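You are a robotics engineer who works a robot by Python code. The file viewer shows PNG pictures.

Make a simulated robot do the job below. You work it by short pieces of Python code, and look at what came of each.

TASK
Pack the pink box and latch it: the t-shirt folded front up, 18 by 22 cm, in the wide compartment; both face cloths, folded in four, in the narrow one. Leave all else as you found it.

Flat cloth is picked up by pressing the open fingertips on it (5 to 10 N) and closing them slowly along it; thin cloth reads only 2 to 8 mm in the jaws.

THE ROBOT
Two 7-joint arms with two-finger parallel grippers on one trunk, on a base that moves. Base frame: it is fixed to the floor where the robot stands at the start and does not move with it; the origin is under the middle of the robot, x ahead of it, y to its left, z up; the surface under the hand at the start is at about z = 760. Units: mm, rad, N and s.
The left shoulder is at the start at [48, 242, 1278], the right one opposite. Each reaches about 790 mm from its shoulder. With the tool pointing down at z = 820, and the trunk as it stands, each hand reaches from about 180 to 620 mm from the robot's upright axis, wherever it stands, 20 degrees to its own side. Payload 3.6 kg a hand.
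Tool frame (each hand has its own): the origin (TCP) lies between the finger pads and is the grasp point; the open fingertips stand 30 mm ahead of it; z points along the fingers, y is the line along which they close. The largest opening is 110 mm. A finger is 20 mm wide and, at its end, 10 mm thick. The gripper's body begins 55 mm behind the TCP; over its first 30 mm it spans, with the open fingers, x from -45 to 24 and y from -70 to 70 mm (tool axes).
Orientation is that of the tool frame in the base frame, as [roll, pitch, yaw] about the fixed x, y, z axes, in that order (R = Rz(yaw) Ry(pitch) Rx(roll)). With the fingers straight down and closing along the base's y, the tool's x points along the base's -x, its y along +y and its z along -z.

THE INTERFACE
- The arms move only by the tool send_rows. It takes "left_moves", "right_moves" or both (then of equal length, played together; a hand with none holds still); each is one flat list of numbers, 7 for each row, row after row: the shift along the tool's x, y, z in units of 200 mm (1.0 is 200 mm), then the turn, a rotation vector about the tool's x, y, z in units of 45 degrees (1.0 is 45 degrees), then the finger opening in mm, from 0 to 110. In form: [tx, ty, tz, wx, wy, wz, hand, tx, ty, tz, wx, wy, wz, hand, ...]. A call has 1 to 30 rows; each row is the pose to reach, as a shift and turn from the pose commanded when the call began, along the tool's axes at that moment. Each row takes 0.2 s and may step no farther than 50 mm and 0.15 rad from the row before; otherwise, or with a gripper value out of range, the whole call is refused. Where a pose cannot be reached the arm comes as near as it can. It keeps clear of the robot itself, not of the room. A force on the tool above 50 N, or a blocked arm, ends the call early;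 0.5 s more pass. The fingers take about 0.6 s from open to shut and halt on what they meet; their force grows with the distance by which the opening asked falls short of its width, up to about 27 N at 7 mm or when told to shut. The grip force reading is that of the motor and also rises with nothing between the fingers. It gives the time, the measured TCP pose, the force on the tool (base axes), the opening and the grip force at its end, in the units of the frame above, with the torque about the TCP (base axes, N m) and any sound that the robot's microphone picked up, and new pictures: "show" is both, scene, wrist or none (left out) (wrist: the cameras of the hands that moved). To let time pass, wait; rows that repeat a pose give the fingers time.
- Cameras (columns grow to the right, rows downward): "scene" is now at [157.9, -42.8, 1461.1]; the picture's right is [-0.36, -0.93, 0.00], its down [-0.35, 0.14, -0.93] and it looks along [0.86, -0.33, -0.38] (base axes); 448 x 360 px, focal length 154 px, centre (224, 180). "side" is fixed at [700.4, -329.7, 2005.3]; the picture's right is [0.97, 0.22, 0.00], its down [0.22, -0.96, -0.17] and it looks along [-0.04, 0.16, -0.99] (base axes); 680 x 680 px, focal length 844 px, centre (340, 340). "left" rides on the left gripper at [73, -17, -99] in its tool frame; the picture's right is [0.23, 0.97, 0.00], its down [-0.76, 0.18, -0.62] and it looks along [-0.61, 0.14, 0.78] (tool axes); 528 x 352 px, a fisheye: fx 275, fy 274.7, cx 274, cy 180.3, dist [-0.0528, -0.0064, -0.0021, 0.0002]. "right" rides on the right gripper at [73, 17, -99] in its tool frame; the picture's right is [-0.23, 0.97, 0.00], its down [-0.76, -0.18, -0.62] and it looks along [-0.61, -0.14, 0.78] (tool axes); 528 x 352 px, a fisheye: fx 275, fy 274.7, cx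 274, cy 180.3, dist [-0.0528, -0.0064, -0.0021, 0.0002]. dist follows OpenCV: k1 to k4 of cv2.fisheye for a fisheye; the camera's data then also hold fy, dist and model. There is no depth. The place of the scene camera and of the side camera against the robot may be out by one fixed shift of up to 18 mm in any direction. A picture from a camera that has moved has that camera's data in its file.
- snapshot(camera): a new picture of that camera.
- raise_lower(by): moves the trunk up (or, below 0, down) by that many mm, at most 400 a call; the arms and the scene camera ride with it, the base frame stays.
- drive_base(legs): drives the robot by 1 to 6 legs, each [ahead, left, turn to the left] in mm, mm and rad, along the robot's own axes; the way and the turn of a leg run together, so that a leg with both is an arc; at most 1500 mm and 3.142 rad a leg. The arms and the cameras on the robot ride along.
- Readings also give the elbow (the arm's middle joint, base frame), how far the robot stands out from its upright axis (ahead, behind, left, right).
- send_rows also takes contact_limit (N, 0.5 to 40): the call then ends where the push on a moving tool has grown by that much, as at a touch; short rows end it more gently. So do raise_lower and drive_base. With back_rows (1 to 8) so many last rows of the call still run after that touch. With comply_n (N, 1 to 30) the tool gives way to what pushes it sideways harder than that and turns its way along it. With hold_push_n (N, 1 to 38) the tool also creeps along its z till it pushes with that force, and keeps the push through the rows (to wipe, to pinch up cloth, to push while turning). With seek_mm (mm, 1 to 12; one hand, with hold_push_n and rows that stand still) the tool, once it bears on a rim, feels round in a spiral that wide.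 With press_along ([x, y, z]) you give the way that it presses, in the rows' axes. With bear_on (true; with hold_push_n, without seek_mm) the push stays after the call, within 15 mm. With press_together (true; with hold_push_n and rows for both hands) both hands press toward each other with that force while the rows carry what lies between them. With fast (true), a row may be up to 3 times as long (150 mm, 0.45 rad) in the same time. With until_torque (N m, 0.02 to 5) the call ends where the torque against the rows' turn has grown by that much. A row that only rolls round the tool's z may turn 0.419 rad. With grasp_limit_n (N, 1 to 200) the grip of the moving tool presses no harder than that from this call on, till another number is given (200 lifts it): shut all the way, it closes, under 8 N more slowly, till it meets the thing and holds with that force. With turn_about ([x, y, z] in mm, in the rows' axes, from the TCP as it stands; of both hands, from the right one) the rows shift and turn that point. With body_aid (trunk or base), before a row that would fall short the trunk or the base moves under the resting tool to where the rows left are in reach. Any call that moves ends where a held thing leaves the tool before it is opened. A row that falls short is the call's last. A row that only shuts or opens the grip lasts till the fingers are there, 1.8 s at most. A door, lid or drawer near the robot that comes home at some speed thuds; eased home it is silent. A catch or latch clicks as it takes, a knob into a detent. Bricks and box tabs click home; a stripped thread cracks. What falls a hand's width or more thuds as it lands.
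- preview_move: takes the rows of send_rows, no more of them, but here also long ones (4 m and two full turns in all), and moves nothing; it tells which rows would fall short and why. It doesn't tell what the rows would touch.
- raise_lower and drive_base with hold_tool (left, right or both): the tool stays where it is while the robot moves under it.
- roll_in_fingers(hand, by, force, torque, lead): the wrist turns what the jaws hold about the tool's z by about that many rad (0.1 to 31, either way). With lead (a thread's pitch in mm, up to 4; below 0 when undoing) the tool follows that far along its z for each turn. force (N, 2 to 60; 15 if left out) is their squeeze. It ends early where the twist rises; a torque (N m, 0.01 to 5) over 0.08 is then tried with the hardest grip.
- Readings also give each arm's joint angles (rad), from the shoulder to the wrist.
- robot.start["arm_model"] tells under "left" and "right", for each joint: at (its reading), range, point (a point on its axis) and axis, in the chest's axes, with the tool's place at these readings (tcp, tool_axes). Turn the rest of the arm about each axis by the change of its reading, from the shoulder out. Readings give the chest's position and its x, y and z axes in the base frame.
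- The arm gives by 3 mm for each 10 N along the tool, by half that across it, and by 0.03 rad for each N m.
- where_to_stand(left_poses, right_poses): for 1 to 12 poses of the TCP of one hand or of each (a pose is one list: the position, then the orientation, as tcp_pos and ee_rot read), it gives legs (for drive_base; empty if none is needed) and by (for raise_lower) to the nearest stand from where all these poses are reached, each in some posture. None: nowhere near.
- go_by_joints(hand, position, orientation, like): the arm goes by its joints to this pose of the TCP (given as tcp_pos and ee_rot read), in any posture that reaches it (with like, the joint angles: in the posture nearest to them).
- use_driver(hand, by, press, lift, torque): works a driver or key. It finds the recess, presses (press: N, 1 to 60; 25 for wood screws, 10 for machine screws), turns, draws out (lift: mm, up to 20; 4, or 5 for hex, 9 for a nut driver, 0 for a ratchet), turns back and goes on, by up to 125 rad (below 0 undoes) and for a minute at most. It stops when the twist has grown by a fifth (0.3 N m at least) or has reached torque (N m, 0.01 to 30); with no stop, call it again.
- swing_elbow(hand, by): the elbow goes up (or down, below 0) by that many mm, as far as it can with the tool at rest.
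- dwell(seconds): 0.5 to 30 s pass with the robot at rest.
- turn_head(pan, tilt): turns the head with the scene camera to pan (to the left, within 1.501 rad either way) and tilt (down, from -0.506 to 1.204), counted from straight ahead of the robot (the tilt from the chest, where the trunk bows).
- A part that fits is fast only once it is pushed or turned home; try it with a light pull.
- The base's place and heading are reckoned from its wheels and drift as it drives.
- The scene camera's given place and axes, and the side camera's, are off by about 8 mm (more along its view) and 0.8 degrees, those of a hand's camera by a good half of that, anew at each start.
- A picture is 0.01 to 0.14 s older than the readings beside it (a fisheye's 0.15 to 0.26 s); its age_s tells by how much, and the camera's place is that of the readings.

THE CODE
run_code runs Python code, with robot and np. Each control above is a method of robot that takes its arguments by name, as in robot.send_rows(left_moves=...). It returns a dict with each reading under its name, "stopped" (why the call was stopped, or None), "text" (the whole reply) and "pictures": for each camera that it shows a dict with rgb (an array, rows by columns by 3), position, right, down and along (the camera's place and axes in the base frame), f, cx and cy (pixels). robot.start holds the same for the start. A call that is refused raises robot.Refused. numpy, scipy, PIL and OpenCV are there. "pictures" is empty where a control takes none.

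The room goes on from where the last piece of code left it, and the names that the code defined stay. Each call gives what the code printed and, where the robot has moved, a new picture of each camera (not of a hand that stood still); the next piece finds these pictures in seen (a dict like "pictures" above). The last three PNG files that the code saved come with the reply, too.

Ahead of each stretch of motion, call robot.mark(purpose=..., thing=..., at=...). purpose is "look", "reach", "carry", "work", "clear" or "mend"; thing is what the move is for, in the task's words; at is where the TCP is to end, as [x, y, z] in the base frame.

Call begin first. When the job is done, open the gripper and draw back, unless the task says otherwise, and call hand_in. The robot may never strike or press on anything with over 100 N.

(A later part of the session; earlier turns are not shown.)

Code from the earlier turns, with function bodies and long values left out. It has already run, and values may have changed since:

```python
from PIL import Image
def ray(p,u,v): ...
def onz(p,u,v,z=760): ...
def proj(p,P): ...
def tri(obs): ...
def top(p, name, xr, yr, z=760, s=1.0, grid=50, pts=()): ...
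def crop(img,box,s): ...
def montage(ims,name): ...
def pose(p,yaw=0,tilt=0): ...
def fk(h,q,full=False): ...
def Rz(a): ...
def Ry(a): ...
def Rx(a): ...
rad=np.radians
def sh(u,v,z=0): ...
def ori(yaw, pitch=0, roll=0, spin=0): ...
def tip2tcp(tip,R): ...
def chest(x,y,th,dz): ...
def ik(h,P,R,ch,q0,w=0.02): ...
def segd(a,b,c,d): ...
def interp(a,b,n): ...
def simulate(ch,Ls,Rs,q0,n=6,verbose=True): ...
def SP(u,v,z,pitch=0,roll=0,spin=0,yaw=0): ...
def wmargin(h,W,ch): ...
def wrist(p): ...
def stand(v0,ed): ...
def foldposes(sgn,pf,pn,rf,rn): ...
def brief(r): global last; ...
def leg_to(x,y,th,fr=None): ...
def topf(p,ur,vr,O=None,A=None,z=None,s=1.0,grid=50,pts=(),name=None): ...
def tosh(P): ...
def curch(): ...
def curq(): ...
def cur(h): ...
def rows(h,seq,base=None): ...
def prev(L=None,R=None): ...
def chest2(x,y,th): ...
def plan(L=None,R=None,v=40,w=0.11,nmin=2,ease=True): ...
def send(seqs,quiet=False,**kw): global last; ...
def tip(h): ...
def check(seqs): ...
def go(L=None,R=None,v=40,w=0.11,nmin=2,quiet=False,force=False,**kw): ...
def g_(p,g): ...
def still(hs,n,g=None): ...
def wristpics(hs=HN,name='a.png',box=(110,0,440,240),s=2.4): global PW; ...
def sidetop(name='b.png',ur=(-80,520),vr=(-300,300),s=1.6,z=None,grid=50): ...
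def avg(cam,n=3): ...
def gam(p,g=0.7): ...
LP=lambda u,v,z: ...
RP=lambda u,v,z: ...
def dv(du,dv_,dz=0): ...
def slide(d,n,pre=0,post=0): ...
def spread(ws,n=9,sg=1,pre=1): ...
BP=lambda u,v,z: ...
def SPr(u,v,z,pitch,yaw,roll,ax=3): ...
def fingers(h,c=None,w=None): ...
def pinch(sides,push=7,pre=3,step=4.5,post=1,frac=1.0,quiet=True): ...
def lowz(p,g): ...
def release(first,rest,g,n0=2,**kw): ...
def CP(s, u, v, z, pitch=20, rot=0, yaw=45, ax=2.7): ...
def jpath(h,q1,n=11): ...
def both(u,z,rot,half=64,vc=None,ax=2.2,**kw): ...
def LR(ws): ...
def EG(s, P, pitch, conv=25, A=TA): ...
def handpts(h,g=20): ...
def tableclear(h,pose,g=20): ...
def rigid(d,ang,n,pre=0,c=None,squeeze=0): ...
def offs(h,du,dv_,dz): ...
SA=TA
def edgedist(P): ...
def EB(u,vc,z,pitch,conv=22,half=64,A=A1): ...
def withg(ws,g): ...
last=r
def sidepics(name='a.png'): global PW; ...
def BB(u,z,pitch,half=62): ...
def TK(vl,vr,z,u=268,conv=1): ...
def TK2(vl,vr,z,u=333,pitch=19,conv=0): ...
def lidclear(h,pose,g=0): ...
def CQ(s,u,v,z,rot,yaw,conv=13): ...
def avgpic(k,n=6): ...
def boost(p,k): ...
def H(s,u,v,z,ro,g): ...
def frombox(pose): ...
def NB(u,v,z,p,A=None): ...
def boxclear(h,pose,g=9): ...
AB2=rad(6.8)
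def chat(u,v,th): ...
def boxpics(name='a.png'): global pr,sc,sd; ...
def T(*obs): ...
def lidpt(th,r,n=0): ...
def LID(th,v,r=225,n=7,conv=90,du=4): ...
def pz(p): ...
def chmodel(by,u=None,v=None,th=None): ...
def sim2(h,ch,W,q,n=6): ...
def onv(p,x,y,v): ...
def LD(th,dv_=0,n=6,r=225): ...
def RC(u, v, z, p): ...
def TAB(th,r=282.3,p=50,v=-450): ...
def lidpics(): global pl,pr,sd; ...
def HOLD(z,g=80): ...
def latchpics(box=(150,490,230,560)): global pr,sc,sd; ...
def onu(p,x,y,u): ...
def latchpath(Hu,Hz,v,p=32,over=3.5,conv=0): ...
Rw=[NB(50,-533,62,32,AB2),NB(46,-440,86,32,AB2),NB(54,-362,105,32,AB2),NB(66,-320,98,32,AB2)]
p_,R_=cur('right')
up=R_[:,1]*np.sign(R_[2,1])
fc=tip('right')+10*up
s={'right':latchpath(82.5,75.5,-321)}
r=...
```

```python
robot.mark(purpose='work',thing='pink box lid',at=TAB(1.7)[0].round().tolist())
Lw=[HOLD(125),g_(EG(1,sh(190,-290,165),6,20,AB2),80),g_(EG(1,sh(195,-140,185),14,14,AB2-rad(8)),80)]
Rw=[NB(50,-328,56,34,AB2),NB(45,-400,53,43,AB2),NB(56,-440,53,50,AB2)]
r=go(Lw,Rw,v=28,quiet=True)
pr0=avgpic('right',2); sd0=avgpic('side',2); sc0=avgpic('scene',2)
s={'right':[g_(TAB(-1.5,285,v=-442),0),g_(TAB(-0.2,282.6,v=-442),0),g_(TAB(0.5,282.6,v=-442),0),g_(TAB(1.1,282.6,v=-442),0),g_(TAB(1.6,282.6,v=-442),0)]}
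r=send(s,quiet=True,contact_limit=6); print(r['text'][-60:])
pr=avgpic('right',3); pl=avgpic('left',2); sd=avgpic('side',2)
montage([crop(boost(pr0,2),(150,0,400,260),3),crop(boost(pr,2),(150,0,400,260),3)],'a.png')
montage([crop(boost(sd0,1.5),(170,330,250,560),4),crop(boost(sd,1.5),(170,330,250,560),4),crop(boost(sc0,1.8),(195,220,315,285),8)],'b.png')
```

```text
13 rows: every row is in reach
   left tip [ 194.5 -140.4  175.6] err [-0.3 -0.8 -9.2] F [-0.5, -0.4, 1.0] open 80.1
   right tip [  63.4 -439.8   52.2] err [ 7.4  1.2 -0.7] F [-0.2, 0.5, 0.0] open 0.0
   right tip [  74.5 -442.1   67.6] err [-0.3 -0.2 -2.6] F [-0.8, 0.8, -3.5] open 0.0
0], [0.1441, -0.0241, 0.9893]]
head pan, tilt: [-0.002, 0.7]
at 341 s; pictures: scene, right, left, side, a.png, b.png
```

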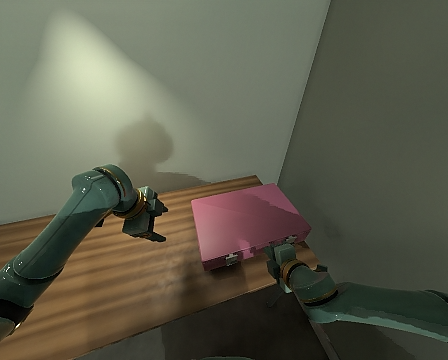

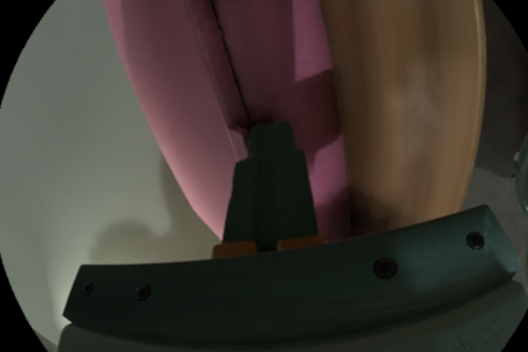

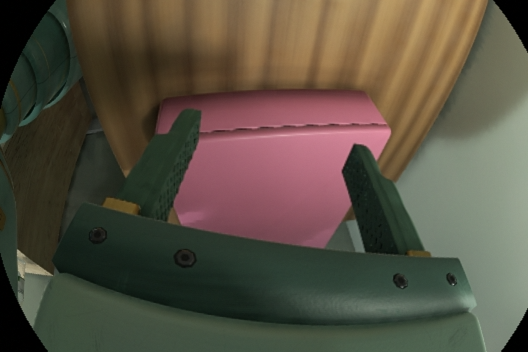

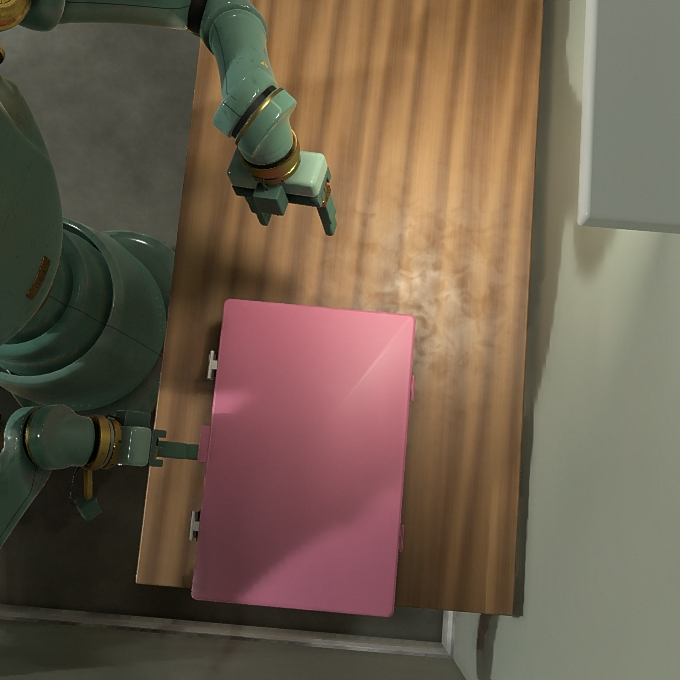

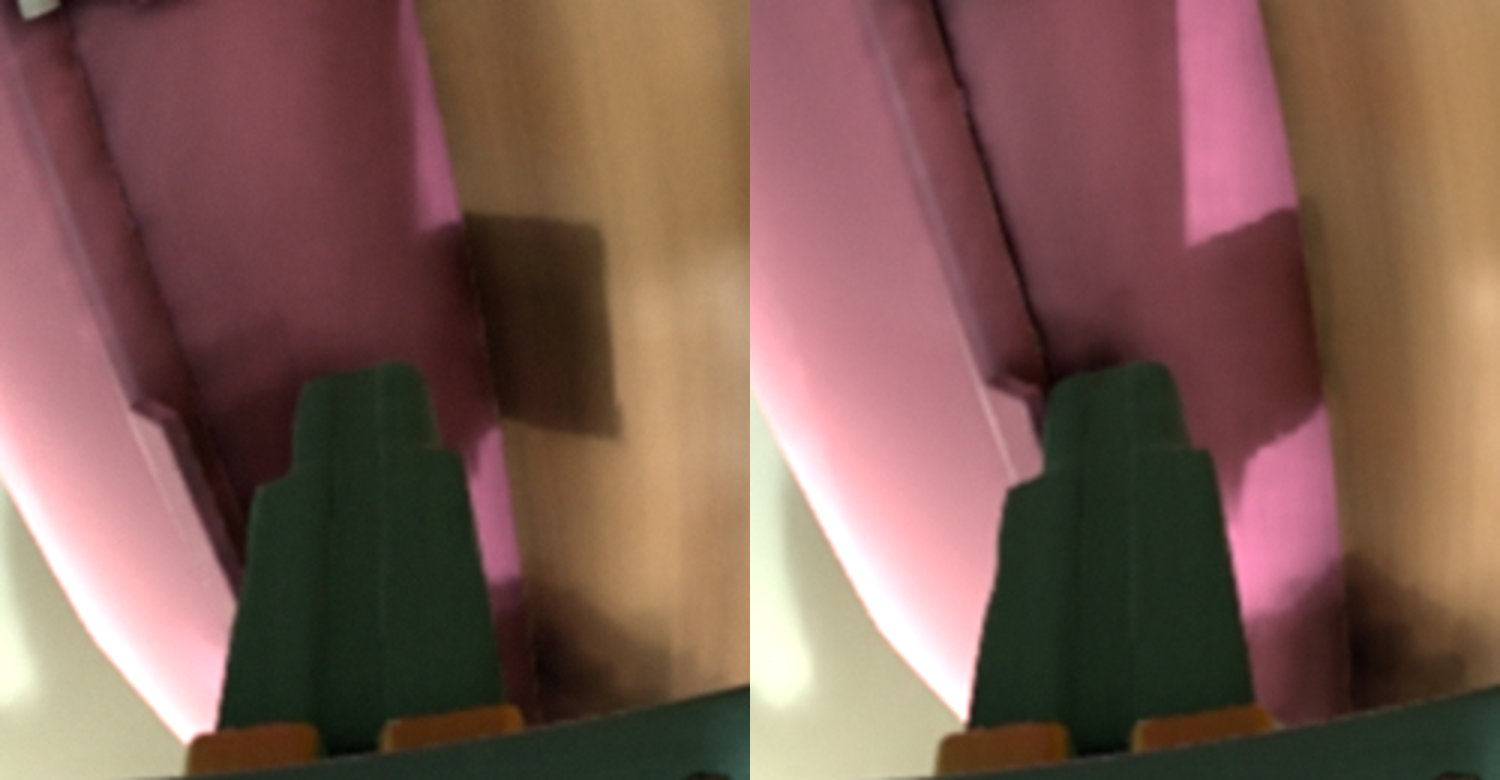

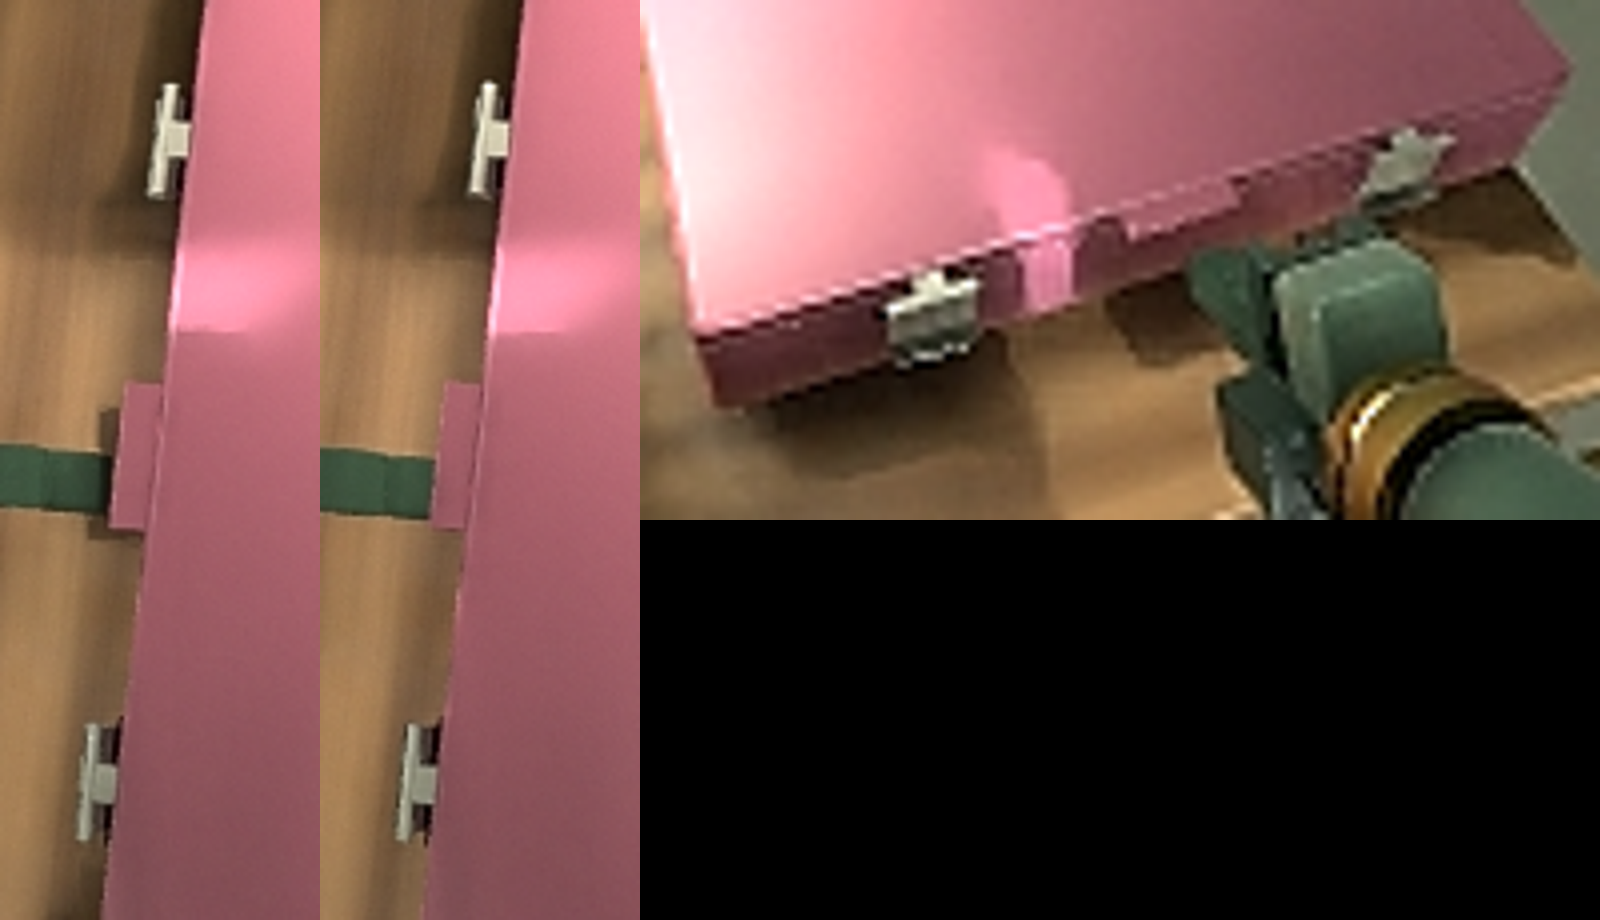

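```python
Rw=[g_(NB(66,-442,57,50,AB2),0),g_(NB(44,-442,68,45,AB2),8),g_(NB(42,-440,125,28,AB2),40),g_(NB(48,-430,205,8,AB2),70)]
robot.mark(purpose='clear',thing='pink box',at=Rw[-1][0].round().tolist())
sim2('right',curch(),Rw,curq()['right'])
s=plan(None,Rw,v=24,w=0.11)
def fwd(a):
    up=a[1][:,1]*np.sign((Rz(-SA)@a[1][:,1])[0]); return tosh(a[0]+30*a[1][:,2]+(a[2]/2+10)*up)[[0,2]].round().tolist()
print([fwd(a) for a in s['right']]); ok=check(s)
```

```text
r err 0 [ 0.73  0.89 -1.44  2.29  0.23 -1.38  0.15] elb [-251. -682.  245.] wr [-102. -438.  198.]
    r err 0 [ 0.75  0.92 -1.42  2.39  0.4  -1.49  0.14] elb [-254. -689.  254.] wr [-111. -438.  224.]
    r err 0 [ 1.01  0.85 -1.28  2.44  1.23 -1.88  0.19] elb [-197. -691.  285.] wr [ -61. -437.  319.]
    r err 0 [ 1.45  0.7  -1.29  2.23  2.09 -2.14  0.35] elb [-118. -679.  366.] wr [  17. -429.  423.]
[[70.0, 65.0], [54.0, 76.0], [57.0, 93.0], [63.0, 118.0], [70.0, 143.0], [76.0, 165.0], [82.0, 183.0], [88.0, 198.0], [93.0, 211.0]]
9 rows: every row is in reach
at 341 s; pictures: scene, side
```

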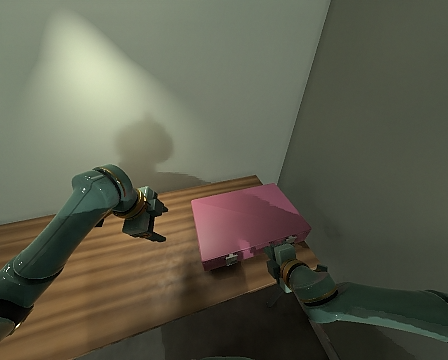

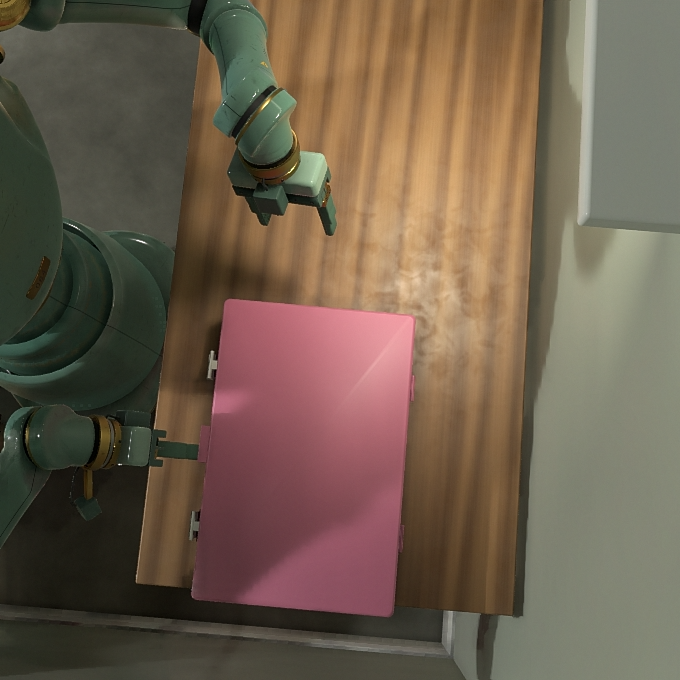

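```python
r=send(s); print(r['text'][-50:])
pr=avgpic('right',2); pl=avgpic('left',2); sd=avgpic('side',2); sc=avgpic('scene',3)
montage([Image.fromarray(robot.start['pictures']['side']['rgb']),Image.fromarray(sd['rgb'])],'a.png')
montage([crop(boost(sc,1.7),(180,170,330,290),5),crop(boost(pl,1.2),(130,60,420,260),3)],'b.png')
```

```text
t 343.4 stopped None
 l pos [586.3, -18.3, 963.8] rot [2.894, 0.225, 1.492] F [-0.5, 0.6, -0.8] open 80.1 gf 0.1 q [ 0.74  0.63 -0.52  2.19  1.86 -2.41  0.38] elb [419. 235. 990.]
 r pos [483.3, -333.3, 996.4] rot [-2.998, -0.004, -1.452] F [0.0, -0.7, -0.4] open 70.1 gf 0.0 q [ 1.46  0.7  -1.3   2.24  2.08 -2.14  0.36] elb [ 362. -606. 1129.]
 base [115.7, -132.1, -0.166] chest [165.1, -141.6, 1188.5] out [505.0, 291.0, 488.0, 490.0]
 right joints allow a turn about the tool's z of: [2.793, -3.665]
   right tip [  46.3 -430.   206.7] err [-1.8 -0.1  1.7] F [0.0, -0.7, -0.4] open 70.1
35, -0.024, 0.9894]]
head pan, tilt: [-0.002, 0.7]
at 343 s; pictures: scene, right, side, a.png, b.png
```

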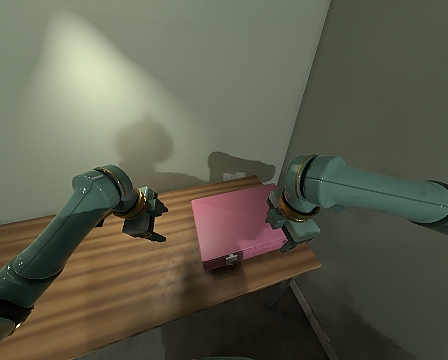

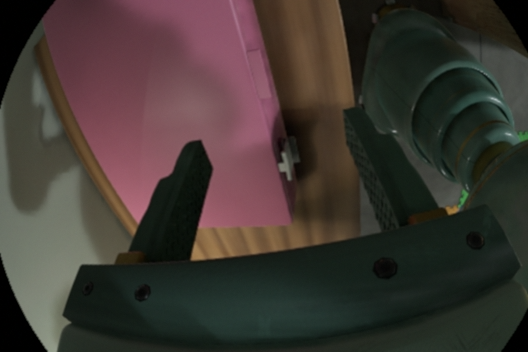

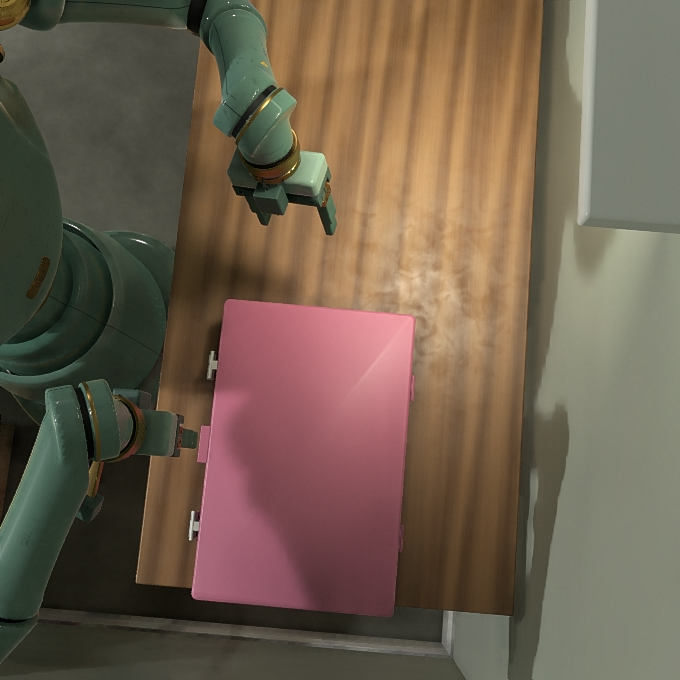

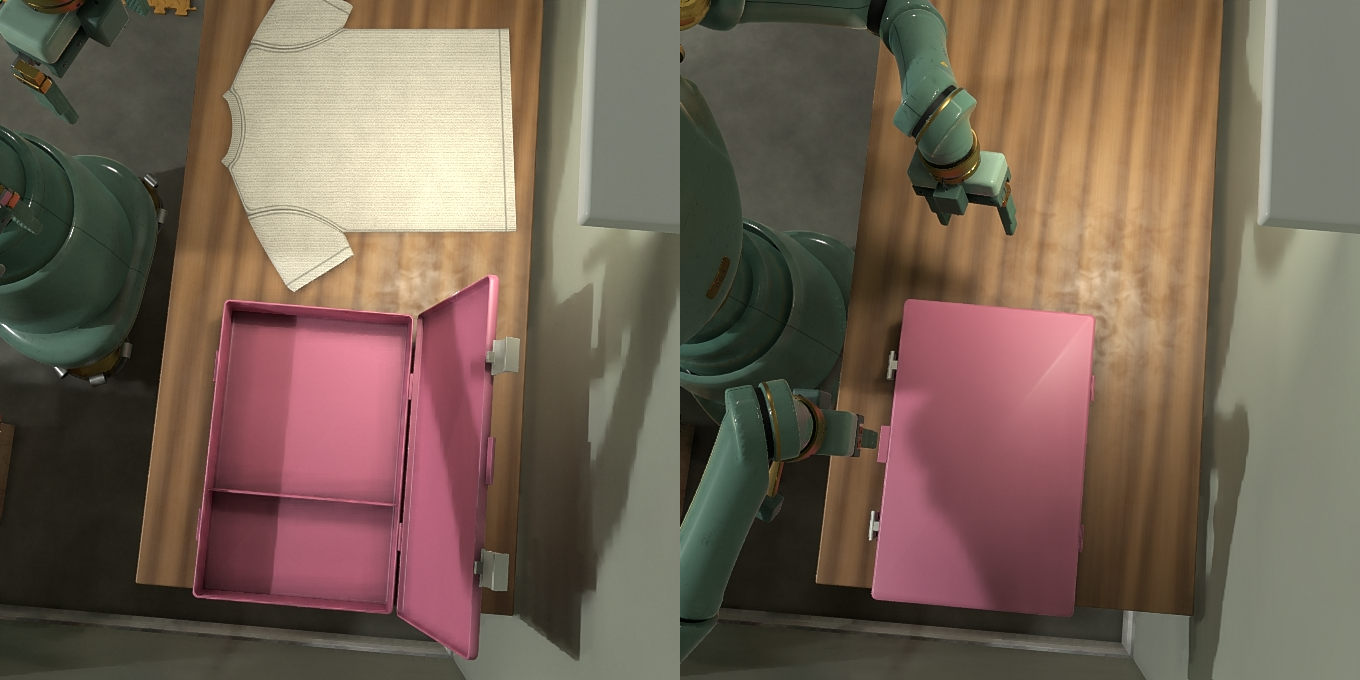

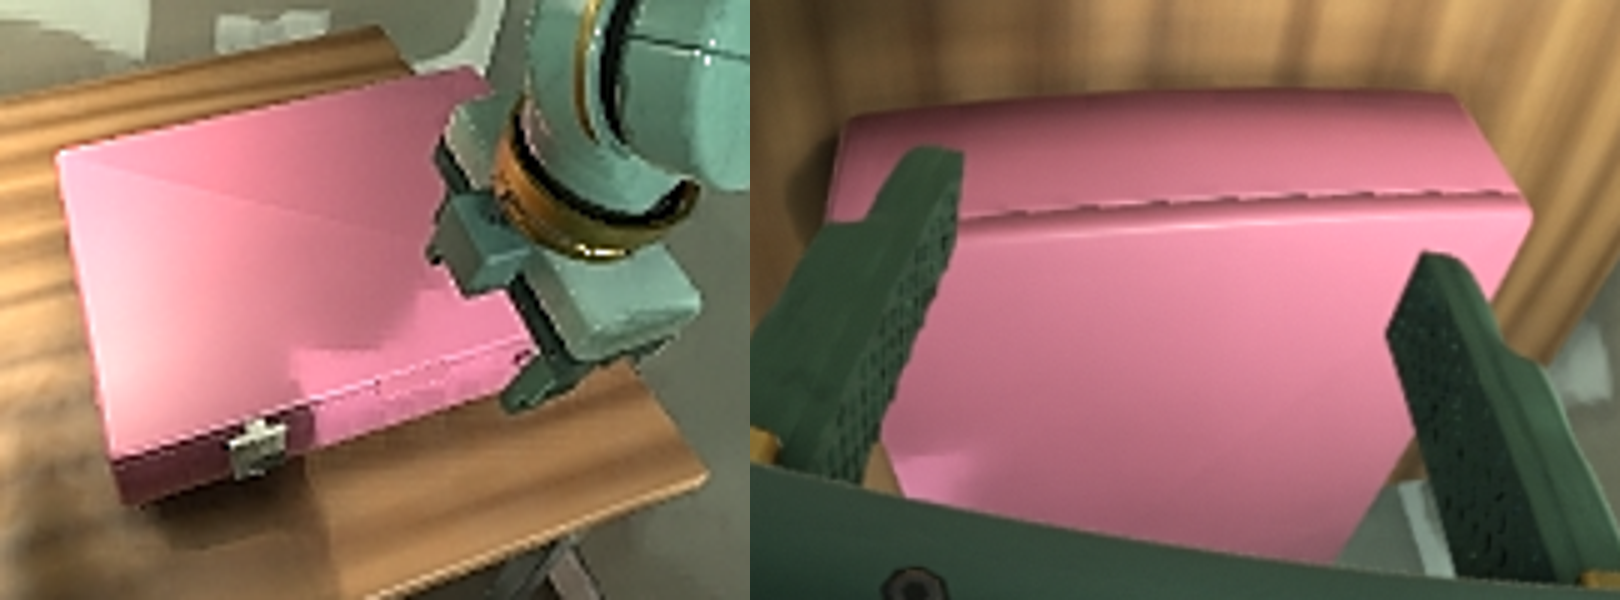

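Request:
hand_in()

```text
Handed in.
```

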